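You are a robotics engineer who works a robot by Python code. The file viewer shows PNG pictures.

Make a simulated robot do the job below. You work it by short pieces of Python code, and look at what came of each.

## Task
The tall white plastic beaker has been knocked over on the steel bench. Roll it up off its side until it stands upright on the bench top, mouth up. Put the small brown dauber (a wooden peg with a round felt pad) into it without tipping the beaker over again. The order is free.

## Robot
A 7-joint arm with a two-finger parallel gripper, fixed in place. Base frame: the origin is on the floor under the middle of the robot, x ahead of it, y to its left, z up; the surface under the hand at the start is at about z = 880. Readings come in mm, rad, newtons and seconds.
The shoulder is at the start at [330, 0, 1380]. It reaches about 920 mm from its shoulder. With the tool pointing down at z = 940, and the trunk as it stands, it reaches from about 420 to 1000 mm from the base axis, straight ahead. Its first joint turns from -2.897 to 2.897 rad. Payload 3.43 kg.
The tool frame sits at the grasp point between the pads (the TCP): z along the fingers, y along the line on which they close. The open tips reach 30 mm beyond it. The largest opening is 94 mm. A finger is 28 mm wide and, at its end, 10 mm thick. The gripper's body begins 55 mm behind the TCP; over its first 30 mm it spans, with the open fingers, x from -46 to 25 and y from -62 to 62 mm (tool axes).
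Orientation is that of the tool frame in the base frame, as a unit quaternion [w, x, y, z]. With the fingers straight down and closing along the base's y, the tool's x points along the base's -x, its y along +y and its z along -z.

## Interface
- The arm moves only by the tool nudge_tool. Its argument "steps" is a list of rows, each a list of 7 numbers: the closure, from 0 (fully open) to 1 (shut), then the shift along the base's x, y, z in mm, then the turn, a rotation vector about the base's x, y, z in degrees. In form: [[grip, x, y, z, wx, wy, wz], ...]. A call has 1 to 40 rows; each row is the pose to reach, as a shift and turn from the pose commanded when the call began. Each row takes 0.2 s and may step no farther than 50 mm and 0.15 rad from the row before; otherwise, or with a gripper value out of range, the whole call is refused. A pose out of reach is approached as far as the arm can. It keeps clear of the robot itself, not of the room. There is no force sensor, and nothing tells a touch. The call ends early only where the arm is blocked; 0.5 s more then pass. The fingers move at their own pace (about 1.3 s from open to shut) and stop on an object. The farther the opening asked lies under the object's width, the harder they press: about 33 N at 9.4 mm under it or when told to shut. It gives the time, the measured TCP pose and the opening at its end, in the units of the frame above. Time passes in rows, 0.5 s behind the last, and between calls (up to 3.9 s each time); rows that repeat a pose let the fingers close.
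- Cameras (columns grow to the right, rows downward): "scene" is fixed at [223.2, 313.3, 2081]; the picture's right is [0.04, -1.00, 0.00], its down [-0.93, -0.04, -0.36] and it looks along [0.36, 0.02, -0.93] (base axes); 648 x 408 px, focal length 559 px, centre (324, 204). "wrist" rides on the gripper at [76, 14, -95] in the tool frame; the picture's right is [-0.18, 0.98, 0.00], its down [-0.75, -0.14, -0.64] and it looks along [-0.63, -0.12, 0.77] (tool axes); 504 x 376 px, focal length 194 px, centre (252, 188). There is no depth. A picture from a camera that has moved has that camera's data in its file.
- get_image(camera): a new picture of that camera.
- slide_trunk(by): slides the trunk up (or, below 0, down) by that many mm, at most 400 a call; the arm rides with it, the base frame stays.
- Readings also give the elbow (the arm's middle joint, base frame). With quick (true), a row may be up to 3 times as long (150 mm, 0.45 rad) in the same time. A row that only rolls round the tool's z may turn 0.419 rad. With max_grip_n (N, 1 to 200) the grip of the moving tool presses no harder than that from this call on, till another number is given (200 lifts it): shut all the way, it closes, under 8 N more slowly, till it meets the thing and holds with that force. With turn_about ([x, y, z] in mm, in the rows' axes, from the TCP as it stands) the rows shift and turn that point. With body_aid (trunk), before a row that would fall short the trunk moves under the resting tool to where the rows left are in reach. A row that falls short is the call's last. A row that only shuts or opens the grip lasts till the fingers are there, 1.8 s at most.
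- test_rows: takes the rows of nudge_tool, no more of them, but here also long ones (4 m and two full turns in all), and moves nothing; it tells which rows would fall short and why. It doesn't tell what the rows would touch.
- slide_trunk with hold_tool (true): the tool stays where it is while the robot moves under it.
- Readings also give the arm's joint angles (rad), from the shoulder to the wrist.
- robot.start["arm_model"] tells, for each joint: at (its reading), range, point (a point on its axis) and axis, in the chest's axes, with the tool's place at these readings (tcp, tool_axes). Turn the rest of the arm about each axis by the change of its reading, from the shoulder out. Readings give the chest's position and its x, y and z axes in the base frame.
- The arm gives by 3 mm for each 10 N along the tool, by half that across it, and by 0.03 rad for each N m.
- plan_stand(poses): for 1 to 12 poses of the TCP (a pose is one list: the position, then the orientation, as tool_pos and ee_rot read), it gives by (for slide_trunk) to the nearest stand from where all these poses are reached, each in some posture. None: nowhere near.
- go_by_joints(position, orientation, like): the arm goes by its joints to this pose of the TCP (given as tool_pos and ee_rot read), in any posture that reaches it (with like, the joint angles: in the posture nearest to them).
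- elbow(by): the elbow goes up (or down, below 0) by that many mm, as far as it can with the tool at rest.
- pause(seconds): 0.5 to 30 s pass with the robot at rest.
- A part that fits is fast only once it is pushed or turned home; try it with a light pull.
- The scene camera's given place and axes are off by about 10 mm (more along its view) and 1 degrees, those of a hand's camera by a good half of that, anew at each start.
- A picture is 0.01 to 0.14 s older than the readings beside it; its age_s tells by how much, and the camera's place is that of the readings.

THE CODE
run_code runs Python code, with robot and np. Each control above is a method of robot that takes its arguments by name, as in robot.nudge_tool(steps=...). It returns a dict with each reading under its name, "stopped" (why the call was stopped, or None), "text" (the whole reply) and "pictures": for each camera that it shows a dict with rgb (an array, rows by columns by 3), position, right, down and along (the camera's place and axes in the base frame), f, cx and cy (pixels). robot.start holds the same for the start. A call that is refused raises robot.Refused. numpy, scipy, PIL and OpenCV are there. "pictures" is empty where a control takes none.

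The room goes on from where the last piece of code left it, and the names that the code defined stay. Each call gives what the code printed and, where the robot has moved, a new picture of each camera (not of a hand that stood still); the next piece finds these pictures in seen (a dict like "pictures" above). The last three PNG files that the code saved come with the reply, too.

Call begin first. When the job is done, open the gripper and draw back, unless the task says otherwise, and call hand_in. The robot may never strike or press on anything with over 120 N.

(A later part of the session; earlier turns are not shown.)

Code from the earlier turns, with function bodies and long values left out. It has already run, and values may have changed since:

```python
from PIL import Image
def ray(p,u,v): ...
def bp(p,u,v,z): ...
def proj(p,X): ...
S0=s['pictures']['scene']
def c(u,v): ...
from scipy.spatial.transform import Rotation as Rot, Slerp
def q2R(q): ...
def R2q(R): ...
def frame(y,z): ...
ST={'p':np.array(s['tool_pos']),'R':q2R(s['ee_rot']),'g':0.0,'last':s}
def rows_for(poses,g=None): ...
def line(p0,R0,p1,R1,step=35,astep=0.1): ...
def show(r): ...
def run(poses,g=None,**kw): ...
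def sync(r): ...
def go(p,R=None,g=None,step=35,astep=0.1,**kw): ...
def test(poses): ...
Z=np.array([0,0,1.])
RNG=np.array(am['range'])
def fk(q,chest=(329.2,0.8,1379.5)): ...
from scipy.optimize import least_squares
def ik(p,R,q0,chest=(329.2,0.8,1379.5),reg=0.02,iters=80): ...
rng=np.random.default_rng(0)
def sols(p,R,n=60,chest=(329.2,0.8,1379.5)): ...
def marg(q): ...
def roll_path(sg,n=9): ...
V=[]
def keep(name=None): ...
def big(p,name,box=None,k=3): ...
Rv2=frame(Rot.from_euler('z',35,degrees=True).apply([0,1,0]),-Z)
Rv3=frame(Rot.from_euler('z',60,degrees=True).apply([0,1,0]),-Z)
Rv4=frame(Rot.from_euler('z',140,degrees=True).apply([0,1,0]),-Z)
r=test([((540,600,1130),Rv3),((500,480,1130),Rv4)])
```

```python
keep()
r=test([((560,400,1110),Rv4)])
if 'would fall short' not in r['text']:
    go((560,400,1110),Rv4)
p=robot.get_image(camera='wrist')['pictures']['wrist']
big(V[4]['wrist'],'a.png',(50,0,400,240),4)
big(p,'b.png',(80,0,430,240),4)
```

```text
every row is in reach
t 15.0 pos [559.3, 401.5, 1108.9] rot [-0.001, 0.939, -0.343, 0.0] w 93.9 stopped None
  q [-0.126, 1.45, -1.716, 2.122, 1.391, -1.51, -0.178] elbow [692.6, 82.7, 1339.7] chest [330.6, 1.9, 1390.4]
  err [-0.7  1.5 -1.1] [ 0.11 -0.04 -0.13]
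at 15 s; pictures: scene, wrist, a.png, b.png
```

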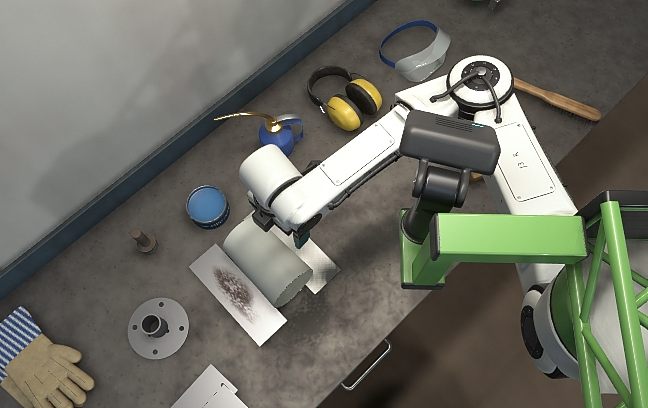

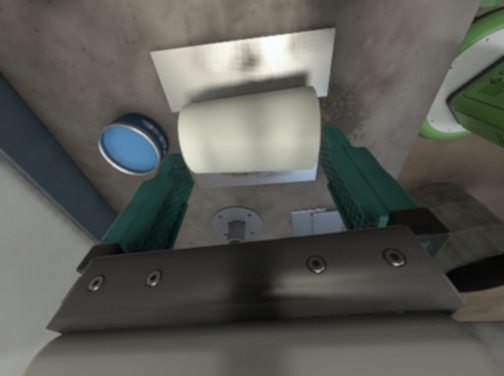

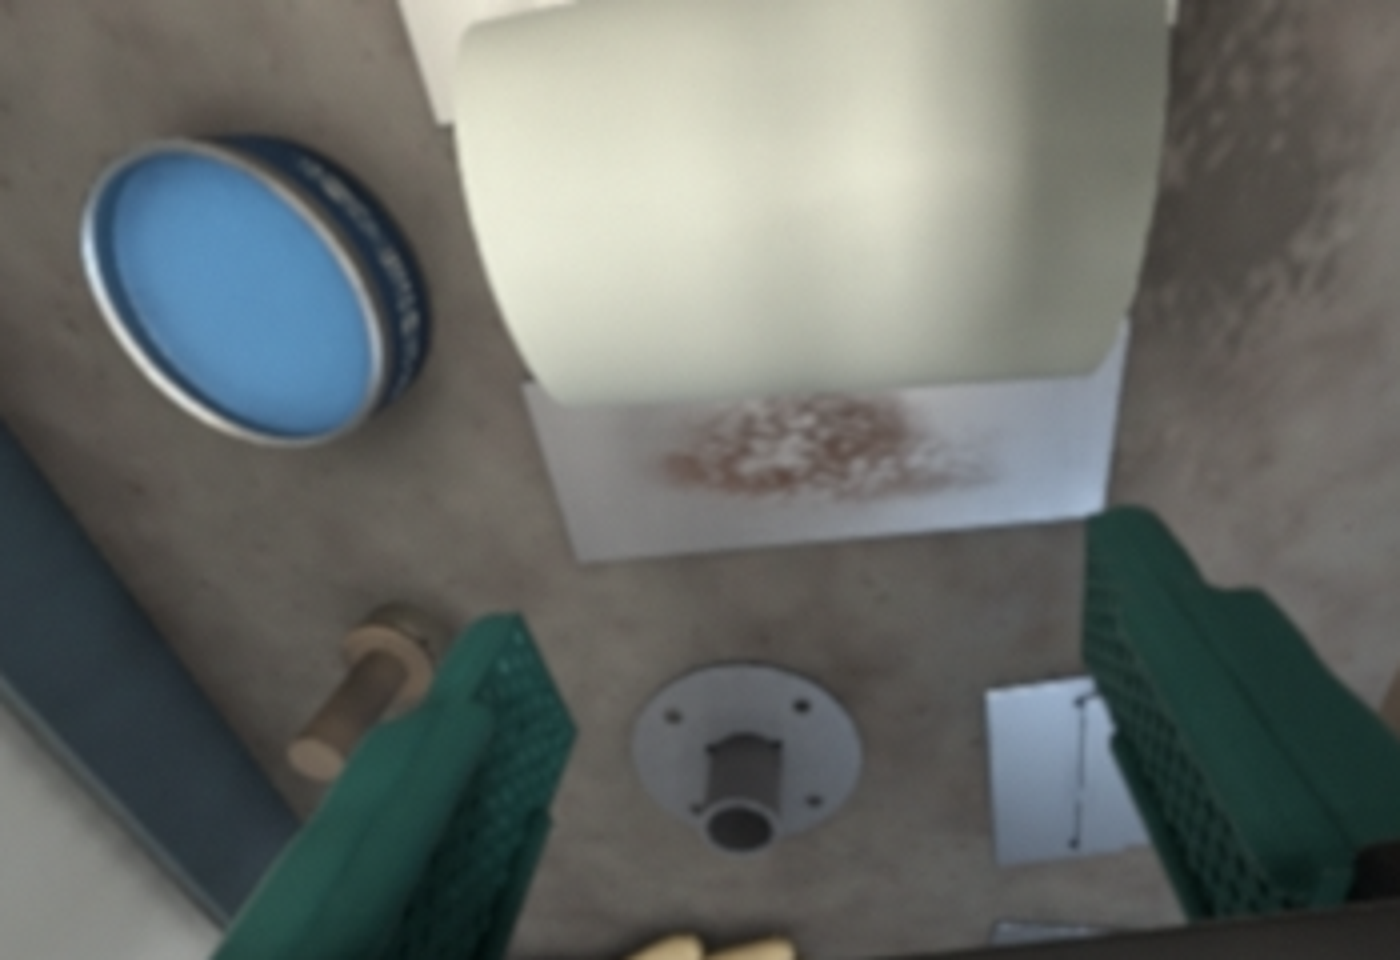

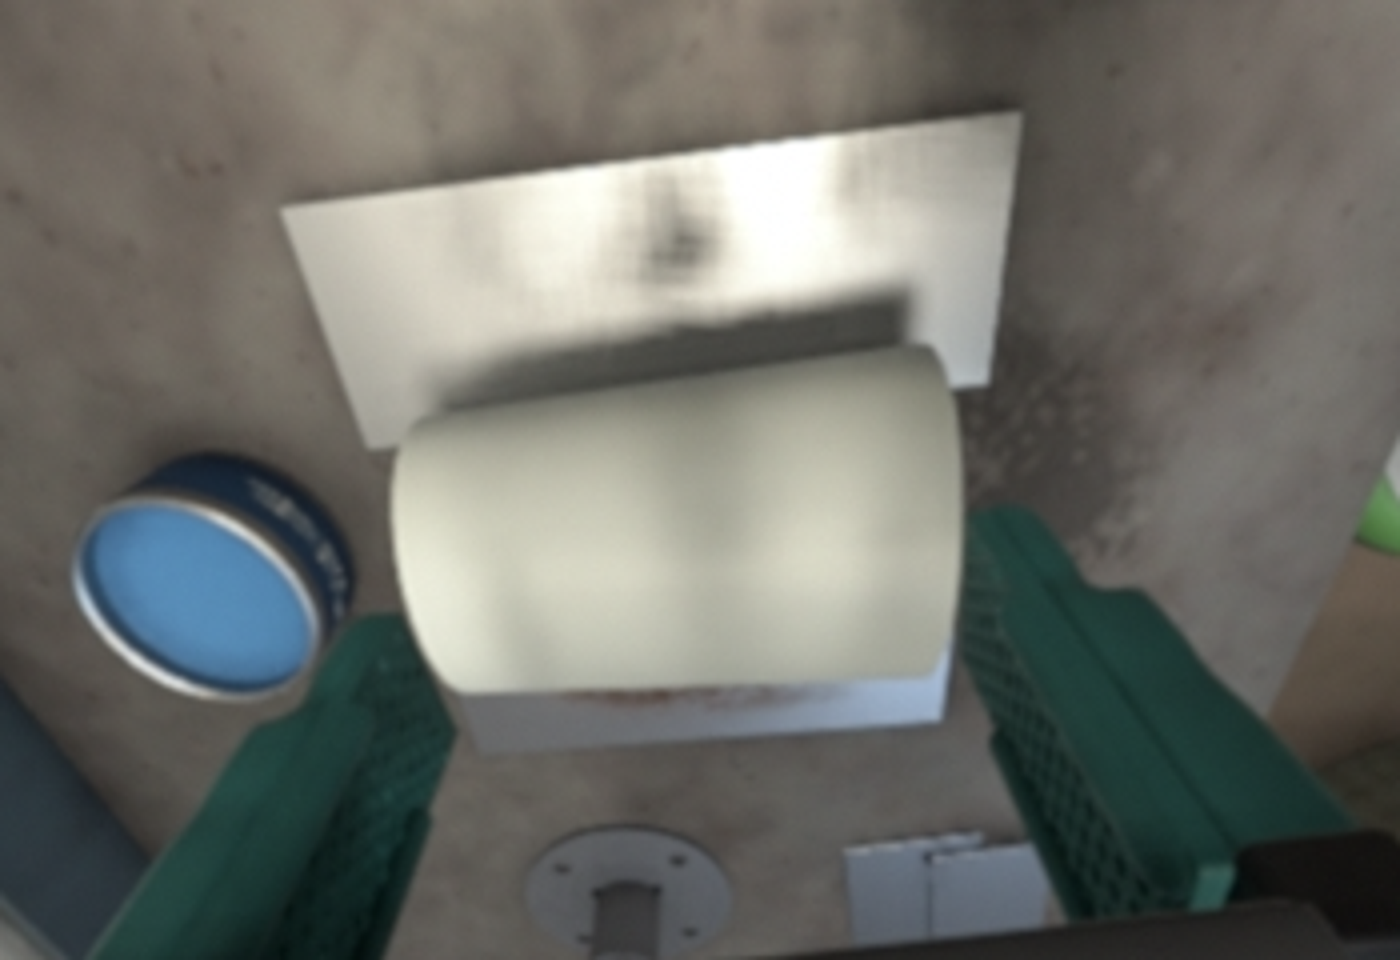

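```python
keep()
obs=[]
def add(cam,x0,y0,k,d):
    for n,(X,Y) in d.items(): obs.append((cam,n,x0+X/k,y0+Y/k))
add(0,190,0,4,dict(p2b=(84,124),p2a=(550,495)))
add(1,150,0,4,dict(p1c=(872,24),p1d=(601,207),p2c=(381,352),p2b=(203,471),p2a=(495,843),p1b=(968,655),hym=(1243,327),hxp=(1228,502),dt=(1212,912)))
add(2,30,0,3,dict(p2a=(399,460),p2d=(508,418),p1a=(635,373),p1b=(769,321),hym=(940,8),hxp=(951,196)))
add(3,0,0,3,dict(p2a=(94,150),p2d=(318,169),p1a=(533,189),p1b=(741,208),hxp=(996,155),hyp=(1178,172),dt=(804,556),dd=(797,457)))
add(4,50,0,4,dict(p2d=(438,125),p1a=(524,384),p1b=(579,562),p1c=(1104,513),p1d=(1130,318),hxp=(672,716),hym=(801,706),hxm=(814,801),dt=(315,758),dd=(388,664)))
add(5,80,0,4,dict(p2a=(280,209),p2b=(1022,111),p2c=(989,385),p2d=(369,450),p1b=(481,755),p1c=(942,720),hxp=(561,868),hym=(678,860),hxm=(690,933)))
add('s',110,160,5,dict(p1a=(530,417),p1b=(395,535),p1c=(748,933),p1d=(887,802),p2a=(795,187),p2b=(1156,550),p2c=(1026,671),p2d=(665,300),hxp=(257,721),hym=(357,842),hxm=(226,960),hyp=(124,836),dt=(130,365),dd=(181,414)))
names=sorted({o[1] for o in obs})
def corr(p,x):
    B=np.stack([p['right'],p['down'],p['along']],1).astype(float)
    B=Rot.from_matrix(B).as_matrix()
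    B2=B@Rot.from_rotvec(x[3:6]).as_matrix()
    q=dict(p);q['position']=np.array(p['position'])+B@x[:3];q['right'],q['down'],q['along']=B2.T
    return q
X0={n:bp(S0,u,v,882) for cam,n,u,v in obs if cam=='s'}
def res(x,k1=False):
    out=[]
    P=dict(zip(names,x[14:].reshape(-1,3)))
    cams={i:corr(V[i]['wrist'],x[:6]) for i in range(6)};cams['s']=corr(S0,x[6:12])
    for cam,n,u,v in obs:
        p=cams[cam];uv=proj(p,P[n])[0]
        if k1:
            c0=np.array([p['cx'],p['cy']]);d=(uv-c0)/p['f'];uv=c0+p['f']*d*(1+x[13 if cam=='s' else 12]*(d@d))
        out+=list((uv-[u,v])/0.5)
    out+=list(x[:3]/4)+list(x[3:6]/0.008)+list(x[6:9]/10)+list(x[9:12]/0.015)+list(x[12:14]/0.1)
    return np.array(out)
for k1 in (True,False):
    x0=np.r_[np.zeros(14),np.concatenate([X0[n] for n in names])]
    sol=least_squares(res,x0,args=(k1,),x_scale='jac')
    x=sol.x;print('cost',sol.cost,'rms px',np.sqrt(np.mean((sol.fun[:2*len(obs)]*0.5)**2)))
    print(x[:3],np.degrees(x[3:6]),x[6:9],np.degrees(x[9:12]),x[12:14]*100)
    LM=dict(zip(names,x[14:].reshape(-1,3)))
    for n in names: print(n,LM[n])
XW=x[:6];XS=x[6:12]
```

```text
cost 29.903435977710053 rms px 0.3350729159557782
[-1.06  3.91  6.46] [ 0.25 -0.07  0.07] [  6.83   1.85 -12.12] [-0.32  0.04  1.09] [0.61 0.54]
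dd [571.23 715.56 906.39]
dt [571.83 715.59 979.21]
hxm [340.52 671.2  885.96]
hxp [440.66 671.38 886.54]
hym [391.07 622.89 884.53]
hyp [390.4  721.02 888.43]
p1a [580.18 565.29 890.51]
p1b [524.8  621.33 888.14]
p1c [356.26 450.87 891.26]
p1d [411.83 396.06 891.03]
p2a [693.39 453.72 889.52]
p2b [524.53 283.65 889.6 ]
p2c [468.18 339.04 891.78]
p2d [637.76 508.73 889.03]
cost 32.45736370185618 rms px 0.34883097691569687
[-0.31  4.21  7.18] [ 0.23 -0.2   0.06] [  5.52   1.51 -12.37] [-0.33  0.1   1.1 ] [0. 0.]
dd [571.28 715.67 907.09]
dt [571.76 715.71 979.83]
hxm [340.52 671.7  886.07]
hxp [440.71 671.66 886.99]
hym [390.85 623.15 885.08]
hyp [390.34 721.27 888.83]
p1a [580.2  565.5  890.95]
p1b [524.98 621.6  888.34]
p1c [356.09 451.31 891.34]
p1d [411.98 396.28 891.8 ]
p2a [692.94 453.11 891.15]
p2b [524.52 283.82 890.68]
p2c [468.3  339.32 892.83]
p2d [637.69 508.59 889.85]
at 15 s; pictures: none, as the robot has not moved
```

```python
import cv2
from scipy.spatial import ConvexHull
def pts(x0,y0,k,l): return np.array([(x0+a/k,y0+b/k) for a,b in l])
BO=[(1,'m',pts(150,0,4,[(363,520),(380,554),(430,554),(500,530),(570,492),(630,442),(682,382),(696,345),(670,322),(620,320),(550,343),(480,380),(425,423),(385,468)])),
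('s','m',pts(110,160,5,[(821,715),(835,737),(870,728),(930,680),(985,615),(1014,560),(995,545),(940,575),(880,635),(845,678)])),
(5,'h',pts(80,0,4,[(935,352),(955,410),(964,500),(958,590),(940,665),(410,425),(393,480),(395,550),(412,620),(445,685),(440,411),(680,376),(910,345),(470,692),(700,686),(915,677)])),
(4,'h',pts(50,0,4,[(1168,50),(1160,180),(1135,300),(1105,365),(462,40),(455,120),(470,220),(505,325),(545,395),(570,406),(830,390),(1080,375),(500,20),(570,5)])),
(0,'h',pts(190,0,4,[(960,80),(940,150),(880,225),(800,300),(720,350),(925,5),(955,60),(280,45),(460,200),(650,352)])),
(2,'h',pts(30,0,3,[(430,432),(500,413),(560,378),(595,340),(75,0),(240,205),(410,420),(465,5),(530,165),(592,315)])),
(3,'h',pts(0,0,3,[(60,37),(200,50),(350,60),(470,60),(472,10)])),
(1,'h',pts(150,0,4,[(400,590),(500,722),(595,848),(670,877),(715,425)])),
('s','h',pts(110,160,5,[(568,425),(590,370),(640,318),(700,287),(740,292),(870,415),(1005,542),(580,462),(700,592),(820,722)]))]
def circ(C,n,r,N=120):
    n=n/np.linalg.norm(n);a=np.cross(n,[0.01,0.02,1.]) if abs(n[2])<0.9 else np.cross(n,[1.,0,0]);a/=np.linalg.norm(a);b=np.cross(n,a)
    t=np.linspace(0,2*np.pi,N,endpoint=False)
    return C+r*(np.outer(np.cos(t),a)+np.outer(np.sin(t),b))
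def sd(poly,P):
    h=ConvexHull(poly);return (P@h.equations[:,:2].T+h.equations[:,2]).max(1)
def cam_of(i): return corr(S0,XS) if i=='s' else corr(V[i]['wrist'],XW)
def bres(b,camf=cam_of,BO=BO):
    Cb,Cm,Rb,Rm=b[:3],b[3:6],b[6],b[7];n=Cm-Cb;out=[]
    cm=circ(Cm,n,Rm);cb=circ(Cb,n,Rb)
    for i,t,P in BO:
        p=camf(i)
        out+=list(sd(proj(p,cm if t=='m' else np.r_[cm,cb]),P))
    return np.array(out)
sol=least_squares(bres,[599,512,935,480,385,935,48,52],loss='soft_l1',f_scale=0.5,diff_step=1e-5)
B=sol.x;print(B,np.sqrt(np.mean(sol.fun**2)),'L',np.linalg.norm(B[:3]-B[3:6]),'lowest',B[2]-B[6],B[5]-B[7],'heading',np.degrees(np.arctan2(B[1]-B[4],B[0]-B[3])))
print(sol.fun)
# bench height by plane sweep between views
def ortho(p,z,xs,ys):
    X,Y=np.meshgrid(xs,ys);uv=proj(p,np.stack([X.ravel(),Y.ravel(),np.full(X.size,z)],1))-0.5
    g=cv2.cvtColor(p['rgb'],cv2.COLOR_RGB2GRAY).astype(np.float32)
    o=cv2.remap(g,uv[:,0].reshape(X.shape).astype(np.float32),uv[:,1].reshape(X.shape).astype(np.float32),cv2.INTER_CUBIC)
    return cv2.GaussianBlur(o,(0,0),1.5)-cv2.GaussianBlur(o,(0,0),6)
for a,b_,xs,ys in [(1,5,np.arange(400,455),np.arange(280,335)),(0,5,np.arange(640,720),np.arange(290,370)),(1,'s',np.arange(380,455),np.arange(270,345)),(3,4,np.arange(470,540),np.arange(650,700)),(3,2,np.arange(470,540),np.arange(650,700))]:
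    zs=np.arange(865,900,1.);cc=[np.corrcoef(ortho(cam_of(a),z,xs,ys).ravel(),ortho(cam_of(b_),z,xs,ys).ravel())[0,1] for z in zs]
    print(a,b_,zs[np.argmax(cc)],max(cc))
```

```text
[590.33 504.83 932.34 470.12 381.45 938.96  49.92  54.99] 0.7281935415137314 L 172.3758437822394 lowest 882.4165564757151 883.9697820372522 heading 45.745987181529394
[-0.35 -0.15 -0.49 -0.69 -0.51 -1.19 -0.81  0.2  -0.42  0.54  0.86  1.4   1.25  0.73  1.37 -0.59  0.5   0.4  -0.28 -0.65  0.88  1.56  0.97  0.91
 -2.18 -1.34 -0.69 -1.05 -0.66 -0.45 -0.38 -0.18 -0.17  0.82  0.44  0.39 -0.3  -0.06  0.83  0.82 -0.62  0.2   0.26  0.3  -1.09 -1.04 -0.36 -0.08
  0.29 -1.28 -0.41  0.75 -0.14 -0.15  0.04  1.38  0.68  0.96  1.18  0.23 -0.25  0.12  0.42 -1.17  0.25  0.21  0.41 -0.14  1.25  0.67  0.86  1.46
  0.36 -0.34  0.09 -0.23  0.27 -0.25 -0.26  0.14  0.22  0.42 -0.1  -1.06 -0.84  0.48  0.61 -0.24  0.05 -0.19 -0.34  0.05 -0.5  -1.04]
1 5 884.0 0.7642391286597296
0 5 899.0 0.06967384562162895
1 s 865.0 0.01295918660324616
3 4 866.0 0.18310353203480684
3 2 883.0 0.6246785452146763
at 15 s; pictures: none, as the robot has not moved
```

```python
hd=np.radians(45.6);U=np.array([np.cos(hd),np.sin(hd),0]);W=np.cross(Z,U)
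def pitchR(deg,sg=-1):
    t=np.radians(deg);zt=U*np.cos(t)-Z*np.sin(t);b=Z*np.cos(t)+U*np.sin(t)
    return frame(sg*b,zt)
TOP=np.array([472,383,993.])
pre=TOP-75*U
way=[((470,380,1120),pitchR(90)),(pre+Z*90,pitchR(50)),(pre+Z*20,pitchR(15)),(pre,pitchR(3.4))]
test(way)
P0=np.array([589,503,882.])
def rollp(th,back):
    t=np.radians(th);a=-U*np.cos(t)+Z*np.sin(t);b=Z*np.cos(t)+U*np.sin(t)
    return (P0-U*back+a*165+b*110,pitchR(3.4+th))
roll=[rollp(th,320*th/88) for th in np.linspace(0,88,9)]
print([p for p,R in roll])
test(way+roll)
```

```text
would fall short: row 2, 3, 4 (row 2: joint 4, 6 at its end (1 is at the shoulder); short by 30.0 mm and 0.262 rad; another posture of the arm reaches the last pose; with body_aid the robot looks for a place from which the rows are in reach)
[array([473.56, 385.11, 992.  ]), array([ 462.38,  373.7 , 1021.46]), array([ 454.82,  365.98, 1045.8 ]), array([ 450.14,  361.2 , 1064.12]), array([ 447.47,  358.48, 1075.75]), array([ 445.9 ,  356.87, 1080.25]), array([ 444.43,  355.37, 1077.48]), array([ 442.12,  353.01, 1067.52]), array([ 437.99,  348.8 , 1050.74])]
would fall short: row 2, 3, 4, 5 (row 2: joint 4, 6 at its end (1 is at the shoulder); short by 30.0 mm and 0.262 rad; another posture of the arm reaches the last pose; with body_aid the robot looks for a place from which the rows are in reach)
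at 15 s; pictures: scene, wrist
```

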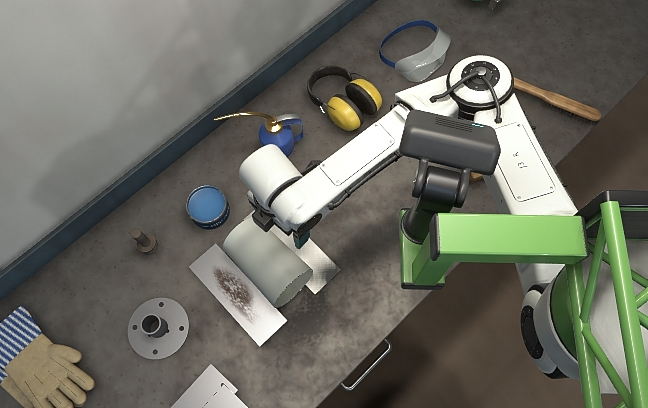

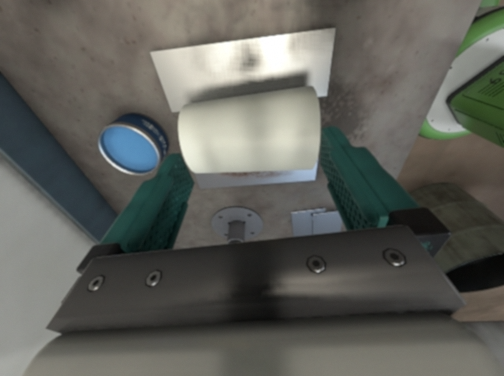

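```python
for q4 in (2.2,2.3,2.4,2.5,2.565):
    q=np.array([0,1,0,q4,0,0,0.]);t,R,pp,_=fk(q);print(q4,np.linalg.norm(pp[5]-pp[1]))
SH=np.array([330,0,1412.])
def bframe(th,yaw=0):
    # returns axis a (base->mouth), b (top side), w
    Ry=Rot.from_euler('z',yaw,degrees=True);u=Ry.apply(U);t=np.radians(th)
    a=-u*np.cos(t)+Z*np.sin(t);b=Z*np.cos(t)+u*np.sin(t);return a,b,Ry.apply(W)
def tool_on(th,back,al,psi,yaw=0,side=0,sg=-1):
    a,b,w=bframe(th,yaw);al=np.radians(al);psi=np.radians(psi)
    n=b*np.cos(al)+w*np.sin(al);tg=-b*np.sin(al)+w*np.cos(al)
    p=P0-U*back+W*side+b*50+a*167+n*54
    return p,frame(sg*n,-a*np.cos(psi)-tg*np.sin(psi))
prof=[(1.7,0),(15,0),(30,0),(45,0),(55,60),(55,200),(62,222),(70,240),(80,270),(90,300)]
for al,psi,yaw in [(0,0,0),(45,0,0),(90,0,0),(0,15,0),(0,25,0),(30,15,0),(90,-20,0),(90,-30,0),(0,0,-30),(45,0,-30)]:
    ds=[]
    for th,bk in prof:
        p,R=tool_on(th,bk,al,psi,yaw*min(1,th/55));ds.append(np.linalg.norm(p-205*R.as_matrix()[:,2]-SH))
    print(al,psi,yaw,np.round(ds))
```

```text
2.2 391.59504272969707
2.3 362.32766501512054
2.4 332.3109210758553
2.5 301.66644820135775
2.565 281.47847542197854
0 0 0 [479. 427. 407. 434. 424. 317. 327. 350. 380. 414.]
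45 0 0 [507. 453. 427. 447. 433. 335. 342. 361. 387. 418.]
90 0 0 [546. 485. 445. 448. 427. 340. 340. 352. 371. 398.]
0 15 0 [503. 455. 437. 463. 453. 353. 362. 382. 409. 441.]
0 25 0 [523. 480. 465. 490. 479. 384. 391. 410. 434. 463.]
30 15 0 [539. 485. 455. 466. 449. 360. 363. 378. 399. 426.]
90 -20 0 [492. 450. 439. 472. 464. 361. 372. 395. 424. 456.]
90 -30 0 [473. 443. 448. 495. 491. 382. 397. 423. 454. 488.]
0 0 -30 [481. 449. 450. 483. 466. 365. 357. 360. 368. 384.]
45 0 -30 [510. 480. 482. 513. 496. 400. 390. 389. 391. 403.]
at 15 s; pictures: none, as the robot has not moved
```

```python
print(ST['last']['trunk travel left (down, up)'])
r=robot.slide_trunk(by=float(ST['last']['trunk travel left (down, up)'][1]-2));show(r);sync(r)
roll=[(tool_on(th,bk,0,0)[0],pitchR(th+1.7)) for th,bk in prof]
for way in ([((540,450,1120),pitchR(60)),((520,430,1090),pitchR(30)),(pre+Z*60,pitchR(10)),(pre,pitchR(3.4))],
            [((500,410,1100),pitchR(70)),((480,390,1070),pitchR(40)),(pre+Z*30,pitchR(25)),(pre,pitchR(3.4))]):
    test(way+roll)
```

```text
[-581.0, 29.0]
t 15.7 pos [558.8, 401.5, 1132.9] rot [0.0, 0.939, -0.343, 0.001] w 93.9 stopped None
  q [-0.127, 1.452, -1.716, 2.119, 1.393, -1.51, -0.178] elbow [687.8, 85.7, 1364.4] chest [330.5, -0.3, 1414.7]
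would fall short: row 3, 4, 5 (row 3: joint 3 at its end (1 is at the shoulder); short by 29.0 mm and 0.07 rad; another posture of the arm reaches the last pose; with body_aid the robot looks for a place from which the rows are in reach)
would fall short: row 3, 4, 5 (row 3: joint 3 at its end (1 is at the shoulder); short by 19.0 mm and 0.052 rad; another posture of the arm reaches the last pose; with body_aid the robot looks for a place from which the rows are in reach)
at 16 s; pictures: scene, wrist
```

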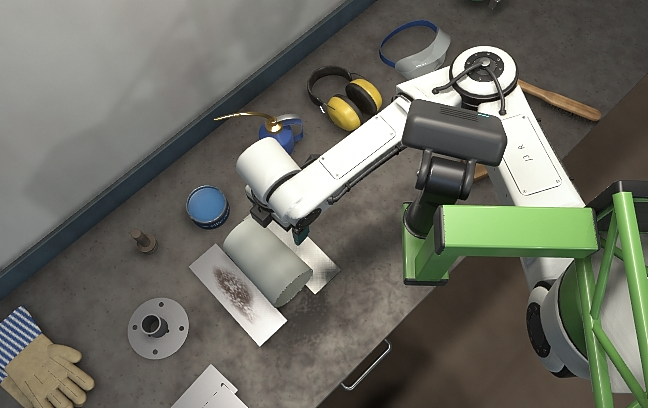

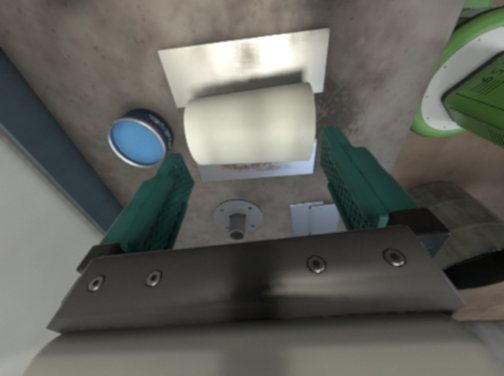

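```python
CH=(330,0,1413)
def follow(q,path,CH=CH):
    # follow with nullspace push off the limits
    qs=[]
    for p,R in path:
        for k in range(4):
            q,e=ik(p,R,q,CH,iters=25)
            if k==3:break
            t,Rr,pp,axs=fk(q,CH);J=np.r_[np.cross(axs,t-pp).T/300,axs.T];n=np.linalg.svd(J)[2][-1]
            gr=1/(q-RNG[:,0]+0.05)**2-1/(RNG[:,1]-q+0.05)**2
            q=np.clip(q+n*np.clip(0.01*(n@gr),-0.04,0.04),RNG[:,0],RNG[:,1])
        if e>2e-3: return None
        qs.append(q)
    return qs
def dense(path,step=25,astep=0.08):
    out=[path[0]]
    for a,b in zip(path[:-1],path[1:]): out+=line(a[0],a[1],b[0],b[1],step,astep)
    return out
path=dense([(pre,pitchR(3.4))]+roll)
print(len(path))
import time;t0=time.time()
S=sols(*path[0],n=120,chest=CH);print(len(S))
S.sort(key=lambda q:-marg(q))
keepS=[]
for q in S:
    if all(np.abs(q-k).max()>0.35 for k in keepS): keepS.append(q)
for q in keepS:
    qs=follow(q,path) if time.time()-t0<100 else None
    print(q,round(marg(q),2),fk(q,CH)[2][3].round(),None if qs is None else (round(min(marg(x) for x in qs),2),qs[-1],fk(qs[-1],CH)[2][3].round()))
```

```text
35
27
[-2.05 -0.47  0.11  1.77 -1.58 -1.15  0.27] 0.68 [ 396. -119. 1066.] None
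[-1.57 -0.48 -0.12  1.78 -1.77 -0.9   0.3 ] 0.67 [ 325. -138. 1067.] None
[-1.19 -0.53 -0.27  1.79 -1.97 -0.69  0.38] 0.63 [ 263. -140. 1074.] None
[-0.38 -0.82 -0.41  2.12  2.46 -0.17  1.94] 0.34 [  95.  -76. 1134.] None
[-2.54 -0.53  0.32  1.78 -1.39 -1.41  0.29] 0.32 [ 465.  -79. 1075.] None
[-0.67 -0.67 -0.36  1.88 -2.62 -0.35  0.86] 0.24 [ 162. -116. 1101.] None
[-0.19 -0.91 -0.5   2.18  1.85 -0.25  2.43] 0.24 [  58.  -33. 1160.] None
[ 0.03 -0.98 -0.66  1.83 -0.8   0.45 -1.42] 0.17 [  39.   31. 1182.] (np.float64(0.18), array([ 0.83, -0.96, -1.6 ,  1.92, -1.  , -1.82, -1.9 ]), array([ 151.,  249., 1201.]))
[ 0.24 -1.08 -0.56  1.79 -1.15  0.68 -1.18] 0.08 [  32.   94. 1209.] None
[-0.83 -0.65 -0.48  2.19  1.47  0.43  2.97] 0.04 [ 182. -135. 1098.] None
[ 2.69  0.79  2.5   2.16  1.01  0.18 -3.  ] 0.0 [ 103.  -85. 1130.] None
at 16 s; pictures: none, as the robot has not moved
```

```python
qn=np.array(ST['last']['joint angles'])
def chain(q,pose0,poses):
    return follow(q,dense([pose0]+poses,40,0.12))
t0=time.time()
for al,psi in [(0,0),(0,-20),(0,20),(90,-20),(90,-30),(90,-40),(60,-25),(45,-25),(-90,25),(-90,35)]:
    pth=[tool_on(th,bk,al,psi) for th,bk in prof]
    p0,R0=pth[0];prep=(p0-70*R0.as_matrix()[:,2],R0)
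    Sx=[]
    for k in range(14):
        q,e=ik(*prep,np.array([rng.uniform(-0.5,1),rng.uniform(0.5,1.3),rng.uniform(-2.5,-1.5),2.0,rng.uniform(-2,2),rng.choice([-1.3,1.3]),rng.uniform(-2,2)]),CH)
        if e<1e-3 and q[1]>0 and q[2]<0:
            qq=follow(q,[prep]*4)
            if qq is not None and all(np.abs(qq[-1]-k_).max()>0.6 for k_ in Sx): Sx.append(qq[-1])
    print(al,psi,len(Sx),round(time.time()-t0))
    for q in Sx:
        qs=chain(q,prep,pth)
        print('   ',q,fk(q,CH)[2][3].round(),None if qs is None else (round(float(min(marg(x) for x in qs)),2),qs[-1],fk(qs[-1],CH)[2][3].round()))
```

```text
0 0 1 1
    [-0.17  0.81 -2.49  2.13  2.11  1.97 -3.  ] [ 571.   65. 1137.] None
0 -20 0 2
0 20 1 3
    [ 0.09  0.35 -2.43  1.58 -1.23 -1.84  0.26] [ 433.   15. 1055.] None
90 -20 3 4
    [-0.12  0.63 -2.5   1.84 -0.77 -1.72 -1.24] [ 520.   46. 1096.] (0.06, array([-0.34,  1.22, -1.81,  2.16,  1.49, -1.52, -1.4 ]), array([ 643.,  148., 1277.]))
    [-1.17  1.33 -2.51  1.9  -2.73  1.95  2.77] [ 446.  335. 1297.] (0.02, array([-0.41,  1.32, -1.88,  1.75, -1.52,  1.38,  1.36]), array([ 643.,  175., 1312.]))
    [ 0.2   0.52 -2.37  2.14  2.31  1.57  1.39] [ 491.   -6. 1077.] (0.04, array([ 0.77, -1.1 , -1.37,  2.16,  1.86,  1.96, -0.65]), array([ 119.,  253., 1239.]))
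90 -30 3 5
    [-0.07  0.63 -2.45  1.97 -0.61 -1.69 -1.37] [ 523.   37. 1096.] (0.12, array([-0.36,  1.24, -1.79,  2.05,  1.7 , -1.49, -1.51]), array([ 642.,  158., 1285.]))
    [ 0.22  0.5  -2.25  2.2   2.54  1.58  1.25] [ 490.   -7. 1077.] None
    [-1.05  1.41 -2.43  2.   -2.7   1.81  2.67] [ 489.  326. 1325.] (0.09, array([-0.42,  1.28, -1.88,  1.63, -1.37,  1.44,  1.24]), array([ 638.,  175., 1298.]))
90 -40 4 7
    [ 0.12  0.49 -2.38  2.05 -0.51 -1.63 -1.65] [ 483.    7. 1073.] (0.18, array([-0.39,  1.23, -1.77,  1.91,  1.88, -1.53, -1.62]), array([ 637.,  166., 1282.]))
    [-0.86  1.43 -2.3   2.06 -2.68  1.67  2.47] [ 545.  295. 1336.] (0.15, array([-0.44,  1.25, -1.89,  1.51, -1.23,  1.51,  1.13]), array([ 630.,  179., 1285.]))
    [ 0.49  0.36 -2.25  2.24  2.71  1.55  0.96] [ 438.  -25. 1057.] None
    [-0.51  1.1  -2.46  2.16  0.01 -1.8  -0.85] [ 597.  175. 1220.] (0.13, array([-0.4 ,  1.25, -1.78,  1.91,  1.89, -1.52, -1.63]), array([ 638.,  168., 1287.]))
60 -25 1 9
    [ 0.36  0.68 -2.42  2.3   2.47  1.34  1.85] [ 537.  -51. 1108.] None
45 -25 1 10
    [ 0.16  0.88 -2.44  2.33  2.43  1.39  2.34] [ 597.  -19. 1154.] None
-90 25 1 11
    [ 0.23  0.87 -2.45  2.31  2.55  1.61 -1.55] [ 593.  -39. 1152.] None
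-90 35 1 12
    [ 0.57  0.73 -2.37  2.36  2.76  1.44 -1.92] [ 534. -100. 1118.] None
at 16 s; pictures: none, as the robot has not moved
```

```python
def sideR(pitch):
    t=np.radians(pitch);return frame(-W,U*np.cos(t)-Z*np.sin(t))
for psi in (-28,-35,-40):
    pth=[tool_on(th,bk,90,psi) for th,bk in prof]
    p0,R0=pth[0];prep=(p0-90*R0.as_matrix()[:,2],R0)
    way=[((480,440,1130),sideR(85)),(p0-U*50+Z*130,sideR(60)),prep]
    print(psi,p0,prep[0],pth[-1][0]);test(way+pth)
```

```text
-28 [434.66 422.58 936.93] [379.97 366.72 981.52] [ 375.5   362.16 1049.  ]
every row is in reach
-35 [434.66 422.58 936.93] [384.18 371.02 990.72] [ 375.5   362.16 1049.  ]
every row is in reach
-40 [434.66 422.58 936.93] [387.65 374.57 996.8 ] [ 375.5   362.16 1049.  ]
every row is in reach
at 16 s; pictures: scene, wrist
```

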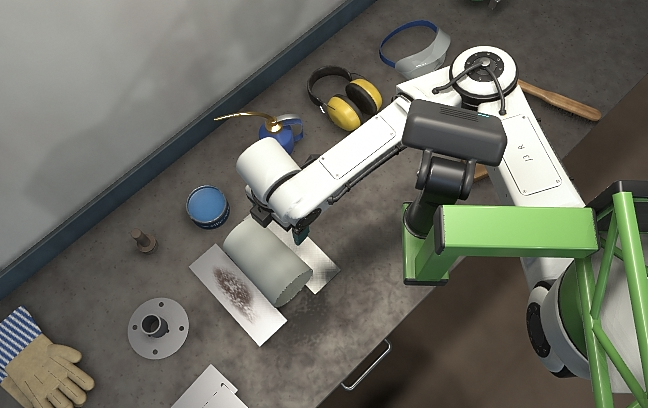

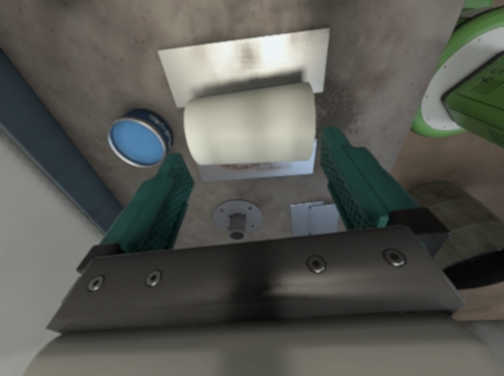

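```python
PSI=-30
pth=[tool_on(th,bk,90,PSI) for th,bk in prof];p0,R0=pth[0]
go((480,440,1130),sideR(85))
go(p0+U*10+Z*150,sideR(55))
p=robot.get_image(camera='wrist')['pictures']['wrist'];V.append({'wrist':p});print(len(V)-1)
big(p,'a.png',(100,0,450,260),4)
```

```text
t 19.2 pos [481.1, 440.9, 1130.1] rot [-0.015, 0.921, 0.388, 0.038] w 93.9 stopped None
  q [-0.328, 1.546, -1.798, 2.161, 1.339, -1.41, -1.422] elbow [669.1, 157.2, 1392.7] chest [330.9, -0.5, 1409.5]
  err [1.1 0.9 0.1] [-0.3   0.15  0.08]
t 20.7 pos [441.7, 429.0, 1089.2] rot [-0.114, 0.879, 0.369, 0.278] w 93.9 stopped None
  q [-0.443, 1.45, -2.154, 2.347, 0.543, -1.602, -0.956] elbow [644.6, 184.4, 1343.0] chest [330.7, -0.3, 1409.6]
  err [ 0.04 -0.72  2.27] [-0.2  -0.19 -0.14]
6
at 21 s; pictures: scene, wrist, a.png
```

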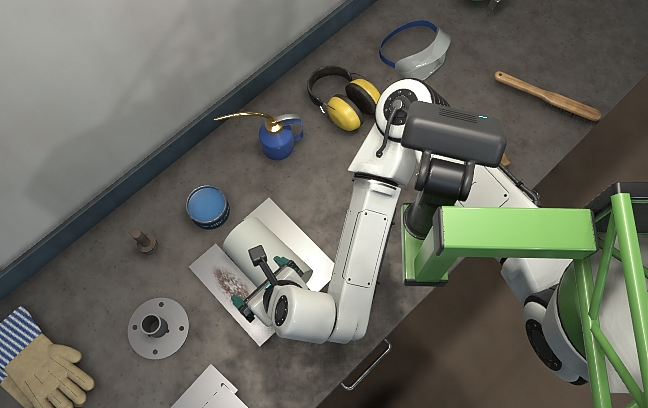

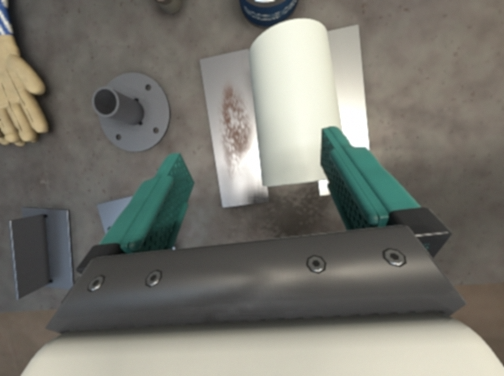

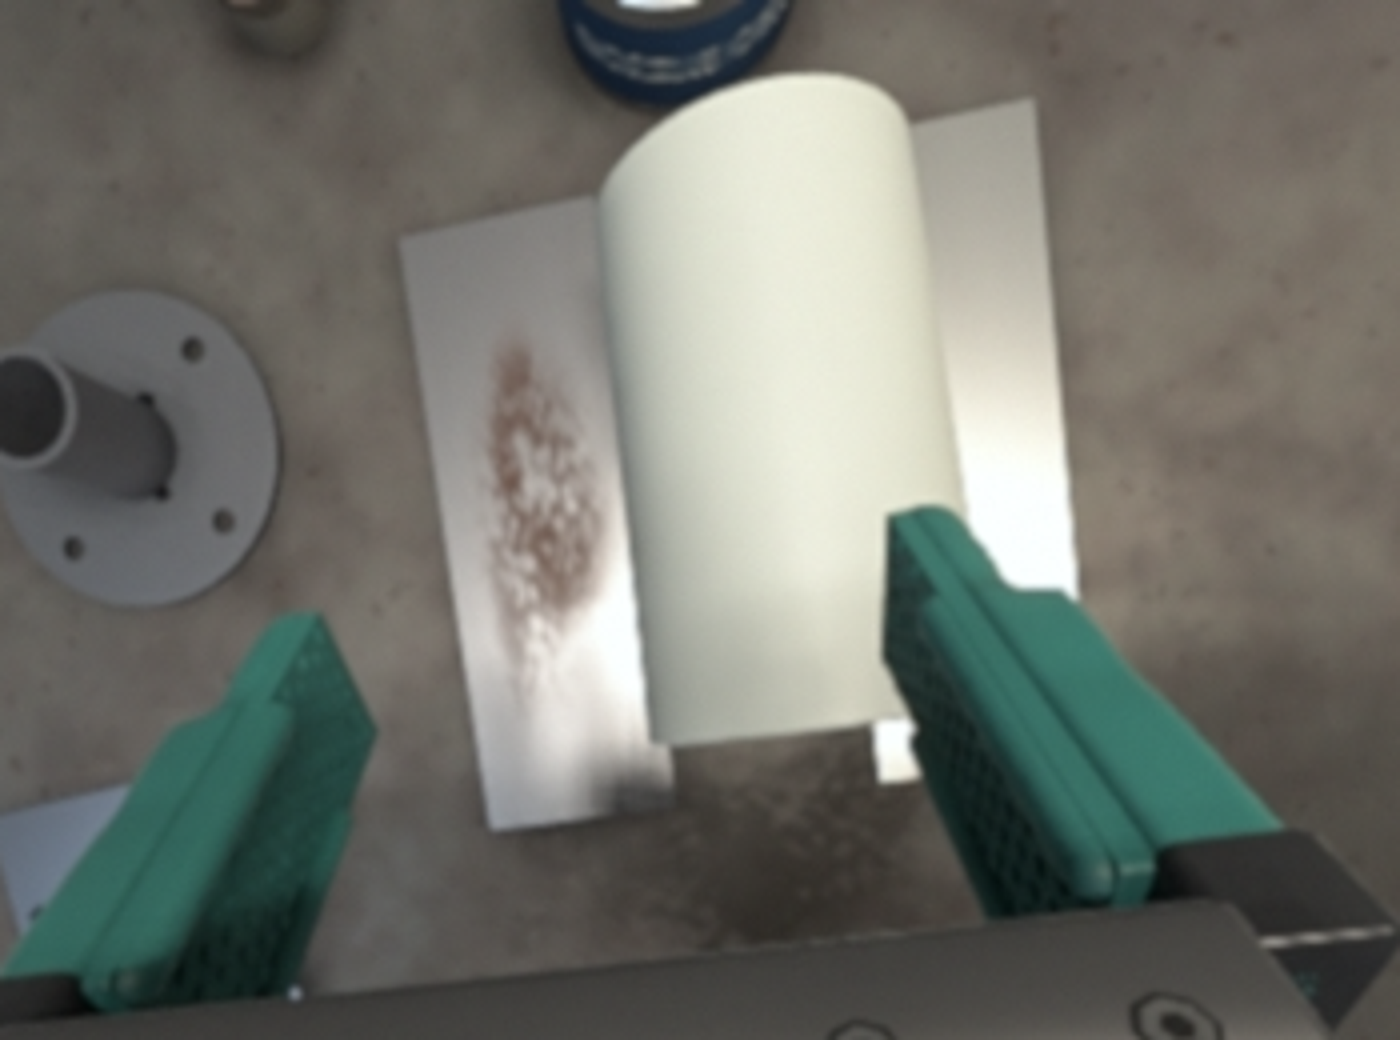

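```python
add(6,100,0,4,dict(p1b=(398,239),p1c=(491,831),p1d=(673,805),p2c=(879,783),p2a=(1034,97),hxp=(192,349),hym=(223,520),hxm=(73,548)))
BO.append((6,'h',pts(100,0,4,[(601,195),(640,143),(720,90),(810,72),(880,88),(910,125),(938,310),(963,495),(612,370),(632,560),(651,738),(680,744),(780,733),(870,722)])))
prep=(p0-90*R0.as_matrix()[:,2],R0)
go(p0-U*50+Z*110,sideR(50),step=25)
go(*prep,step=20,astep=0.07)
p=robot.get_image(camera='wrist')['pictures']['wrist'];V.append({'wrist':p});print(len(V)-1)
big(p,'a.png',(100,0,450,260),4)
```

```text
t 21.7 pos [398.8, 387.3, 1047.6] rot [-0.134, 0.866, 0.366, 0.315] w 93.9 stopped None
  q [-0.532, 1.328, -2.335, 2.379, 0.326, -1.772, -0.789] elbow [620.5, 202.1, 1294.9] chest [330.8, -0.4, 1409.6]
  err [-0.88  0.45  0.67] [0.07 0.05 0.25]
t 23.2 pos [381.6, 367.8, 985.5] rot [-0.186, 0.805, 0.339, 0.449] w 93.9 stopped None
  q [-0.653, 1.11, -2.56, 2.136, -0.049, -1.99, -0.679] elbow [570.8, 209.1, 1216.4] chest [330.6, 0.1, 1410.0]
  err [ 0.51 -0.07  1.28] [-0.28 -0.12 -0.08]
7
at 23 s; pictures: scene, wrist, a.png
```

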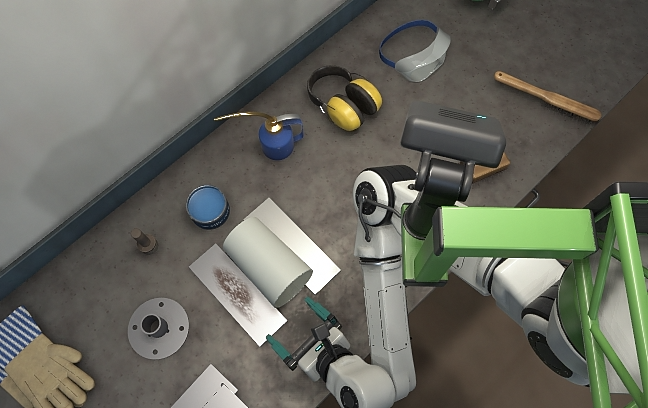

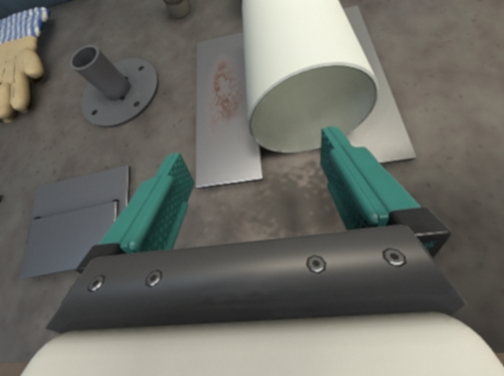

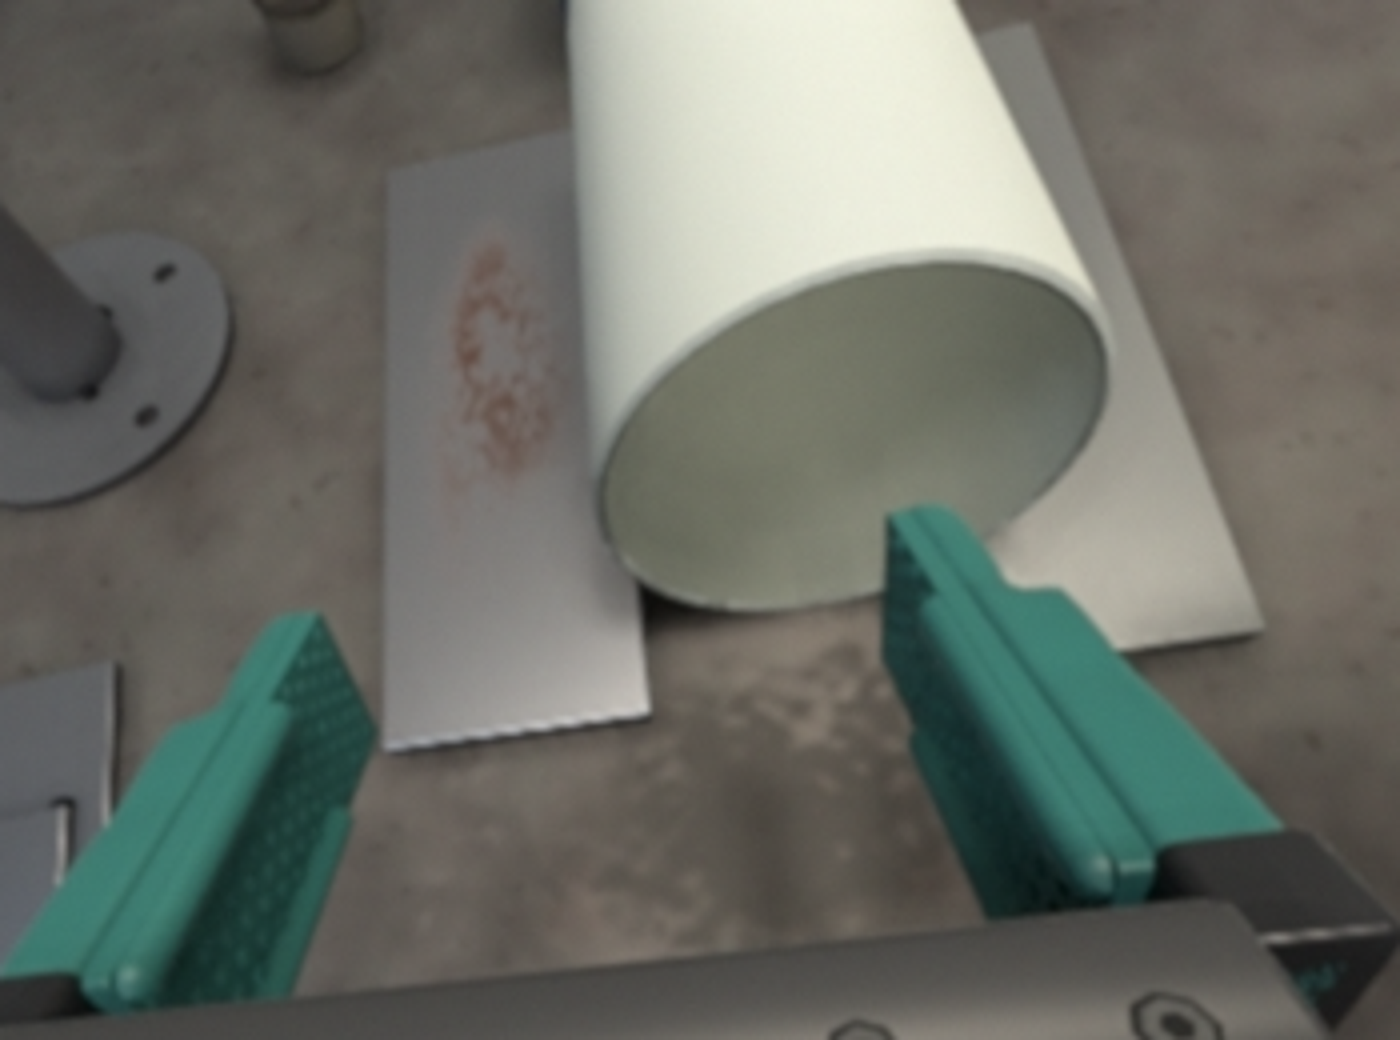

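```python
add(7,100,0,4,dict(p1b=(389,171),p1c=(385,747),p1d=(651,711),p2b=(1264,626),p2a=(1031,21),hxp=(165,272),hym=(146,416)))
BO.append((7,'m',pts(100,0,4,[(597,495),(620,415),(700,326),(810,268),(930,247),(1030,260),(1095,305),(1113,370),(1085,450),(1020,518),(870,600),(770,613),(680,603),(620,565)])))
BO.append((7,'h',pts(100,0,4,[(569,50),(580,260),(593,450),(957,5),(1025,150),(1092,290)])))
def res(x,k1=False):
    out=[]
    P=dict(zip(names,x[14:].reshape(-1,3)))
    cams={i:corr(V[i]['wrist'],x[:6]) for i in range(len(V))};cams['s']=corr(S0,x[6:12])
    for cam,n,u,v in obs:
        p=cams[cam];uv=proj(p,P[n])[0]
        if k1:
            c0=np.array([p['cx'],p['cy']]);d=(uv-c0)/p['f'];uv=c0+p['f']*d*(1+x[13 if cam=='s' else 12]*(d@d))
        out+=list((uv-[u,v])/0.5)
    out+=list(x[:3]/5)+list(x[3:6]/0.008)+list(x[6:9]/10)+list(x[9:12]/0.015)+list(x[12:14]/0.1)
    return np.array(out)
for k1 in (True,False):
    sol=least_squares(res,x0,args=(k1,),x_scale='jac')
    x=sol.x;print('cost',sol.cost,'rms px',np.sqrt(np.mean((sol.fun[:2*len(obs)]*0.5)**2)))
    print(x[:3],np.degrees(x[3:6]),x[6:9],np.degrees(x[9:12]),x[12:14]*100)
LM=dict(zip(names,x[14:].reshape(-1,3)))
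for n in names: print(n,LM[n],round(LM[n]@U,1),round(LM[n]@W,1))
XW=x[:6];XS=x[6:12]
sol=least_squares(bres,B,loss='soft_l1',f_scale=0.5,diff_step=1e-5)
B=sol.x;print(B,np.sqrt(np.mean(sol.fun**2)),'L',np.linalg.norm(B[:3]-B[3:6]),'lowest',B[2]-B[6],B[5]-B[7],'heading',np.degrees(np.arctan2(B[1]-B[4],B[0]-B[3])))
print(sol.fun[-34:])
r=ST['last'];Rt=q2R(r['ee_rot']);pt=np.array(r['tool_pos'])
for xx in (14,-14):
    for yy in (-47,47): print(xx,yy,(proj(cam_of(7),pt+Rt.apply([xx,yy,30]))[0]-[100,0])*4)
for a,b_,xs,ys in [(1,5,np.arange(400,455),np.arange(280,335)),(1,7,np.arange(400,455),np.arange(320,360)),(6,7,np.arange(410,455),np.arange(320,370)),(3,2,np.arange(470,540),np.arange(650,700)),(6,7,np.arange(400,470),np.arange(570,600))]:
    zs=np.arange(865,900,1.);cc=[np.corrcoef(ortho(cam_of(a),z,xs,ys).ravel(),ortho(cam_of(b_),z,xs,ys).ravel())[0,1] for z in zs]
    print(a,b_,zs[np.argmax(cc)],max(cc))
```

```text
cost 51.65990862358777 rms px 0.40754084165103166
[0.27 1.94 6.84] [-0.04 -0.17 -0.09] [  3.95   4.3  -14.37] [-0.22  0.17  1.08] [0.29 1.4 ]
cost 52.665625028490695 rms px 0.41171506410392356
[0.5  1.81 7.44] [-0.06 -0.22 -0.09] [  3.49   5.05 -12.61] [-0.2   0.19  1.1 ] [-0. -0.]
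dd [570.54 715.49 906.66] 910.4 93.0
dt [570.81 715.83 978.91] 910.8 93.0
hxm [340.07 671.4  886.44] 717.6 226.8
hxp [440.25 671.44 886.36] 787.7 155.2
hym [390.47 623.01 884.35] 718.3 156.9
hyp [389.79 721.06 887.14] 787.9 226.0
p1a [579.85 565.64 889.79] 809.8 -18.5
p1b [524.38 621.49 888.36] 810.9 60.2
p1c [355.52 451.32 889.5 ] 571.2 61.8
p1d [411.33 396.71 887.61] 571.2 -16.3
p2a [693.23 453.11 889.7 ] 808.8 -178.3
p2b [524.58 283.55 887.28] 569.6 -176.4
p2c [468.05 339.52 890.24] 570.1 -96.9
p2d [637.47 508.76 888.54] 809.5 -99.5
[590.16 504.61 930.3  469.4  382.12 935.97  50.2   55.36] 0.749079846304928 L 172.10536412584543 lowest 880.1059270248726 880.6092452616934 heading 45.40783993385768
[-0.32 -0.67  0.11 -0.11 -0.08  0.41  0.22 -0.68 -0.38 -0.14  0.03 -0.38 -0.63 -0.42 -0.24  0.34  1.41  1.3  -0.09 -0.73 -0.98 -0.67  0.4   0.66
  2.2   1.38  1.68  1.13 -0.32  0.25 -0.    0.14 -0.3  -0.42]
14 -47 [325.15 603.25]
14 47 [883.09 506.12]
-14 -47 [384.67 728.44]
-14 47 [877.25 653.85]
1 5 883.0 0.798420700017716
1 7 874.0 0.6727903694243752
6 7 879.0 0.6618234869085291
3 2 883.0 0.6147288511446135
6 7 880.0 0.8334687894003943
at 23 s; pictures: none, as the robot has not moved
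```

```python
Cb=B[:3].copy();Cm=B[3:6].copy();Rb,Rm=B[6],B[7];L=np.linalg.norm(Cm-Cb)
a0=(Cm-Cb)/L;w0=np.cross(a0,Z);w0/=np.linalg.norm(w0);b0=np.cross(w0,a0)
print(a0,w0,b0)
tap=np.arctan2(Rm-Rb,L);n0=w0*np.cos(tap)-a0*np.sin(tap);aw=a0*np.cos(tap)+w0*np.sin(tap)
ps=np.radians(30)
Rg=frame(-n0,-aw*np.cos(ps)-b0*np.sin(ps))
Pg=Cm-a0*5+w0*51.6+b0*4
print(Pg,R2q(Rg))
zt=Rg.as_matrix()[:,2]
test([(Pg-zt*50,Rg),(Pg,Rg)])
go(Pg-zt*45,Rg,g=0.64,step=12)
run([(ST['p'],ST['R'])]*2)
p=robot.get_image(camera='wrist')['pictures']['wrist']
def overlay(p,curves,name,box=None,k=4):
    im=Image.fromarray(p['rgb']);box=box or (0,0,im.width,im.height)
    im=im.crop(box);im=np.array(im.resize((im.width*k,im.height*k),Image.BICUBIC))
    for cv in curves:
        for u,v in proj(p,cv): cv2.circle(im,(int(round((u-box[0])*k)),int(round((v-box[1])*k))),2,(255,0,0),-1)
    Image.fromarray(im).save(name)
overlay(corr(p,XW),[circ(Cm,a0,Rm,60)],'a.png',(130,0,480,260))
```

```text
[-0.7  -0.71  0.03] [-0.71  0.7   0.  ] [0.02 0.02 1.  ]
[436.26 422.   939.8 ] [-0.18032074987209146, 0.8112781621168274, 0.32548872456621164, 0.45096481128594734]
every row is in reach
t 24.4 pos [408.9, 395.0, 963.7] rot [-0.178, 0.812, 0.324, 0.452] w 34.5 stopped None
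  q [-0.632, 1.122, -2.539, 2.028, -0.024, -1.874, -0.675] elbow [577.1, 209.0, 1222.1] chest [330.5, 0.1, 1410.0]
  err [ 0.29 -0.62  0.13] [-0.12 -0.11 -0.31]
t 24.8 pos [408.9, 395.0, 963.7] rot [-0.179, 0.812, 0.325, 0.451] w 34.5 stopped None
  q [-0.632, 1.122, -2.539, 2.028, -0.026, -1.874, -0.675] elbow [577.1, 209.0, 1222.1] chest [330.6, 0.2, 1410.0]
  err [ 0.29 -0.62  0.13] [-0.11 -0.01 -0.14]
at 25 s; pictures: scene, wrist, a.png
```

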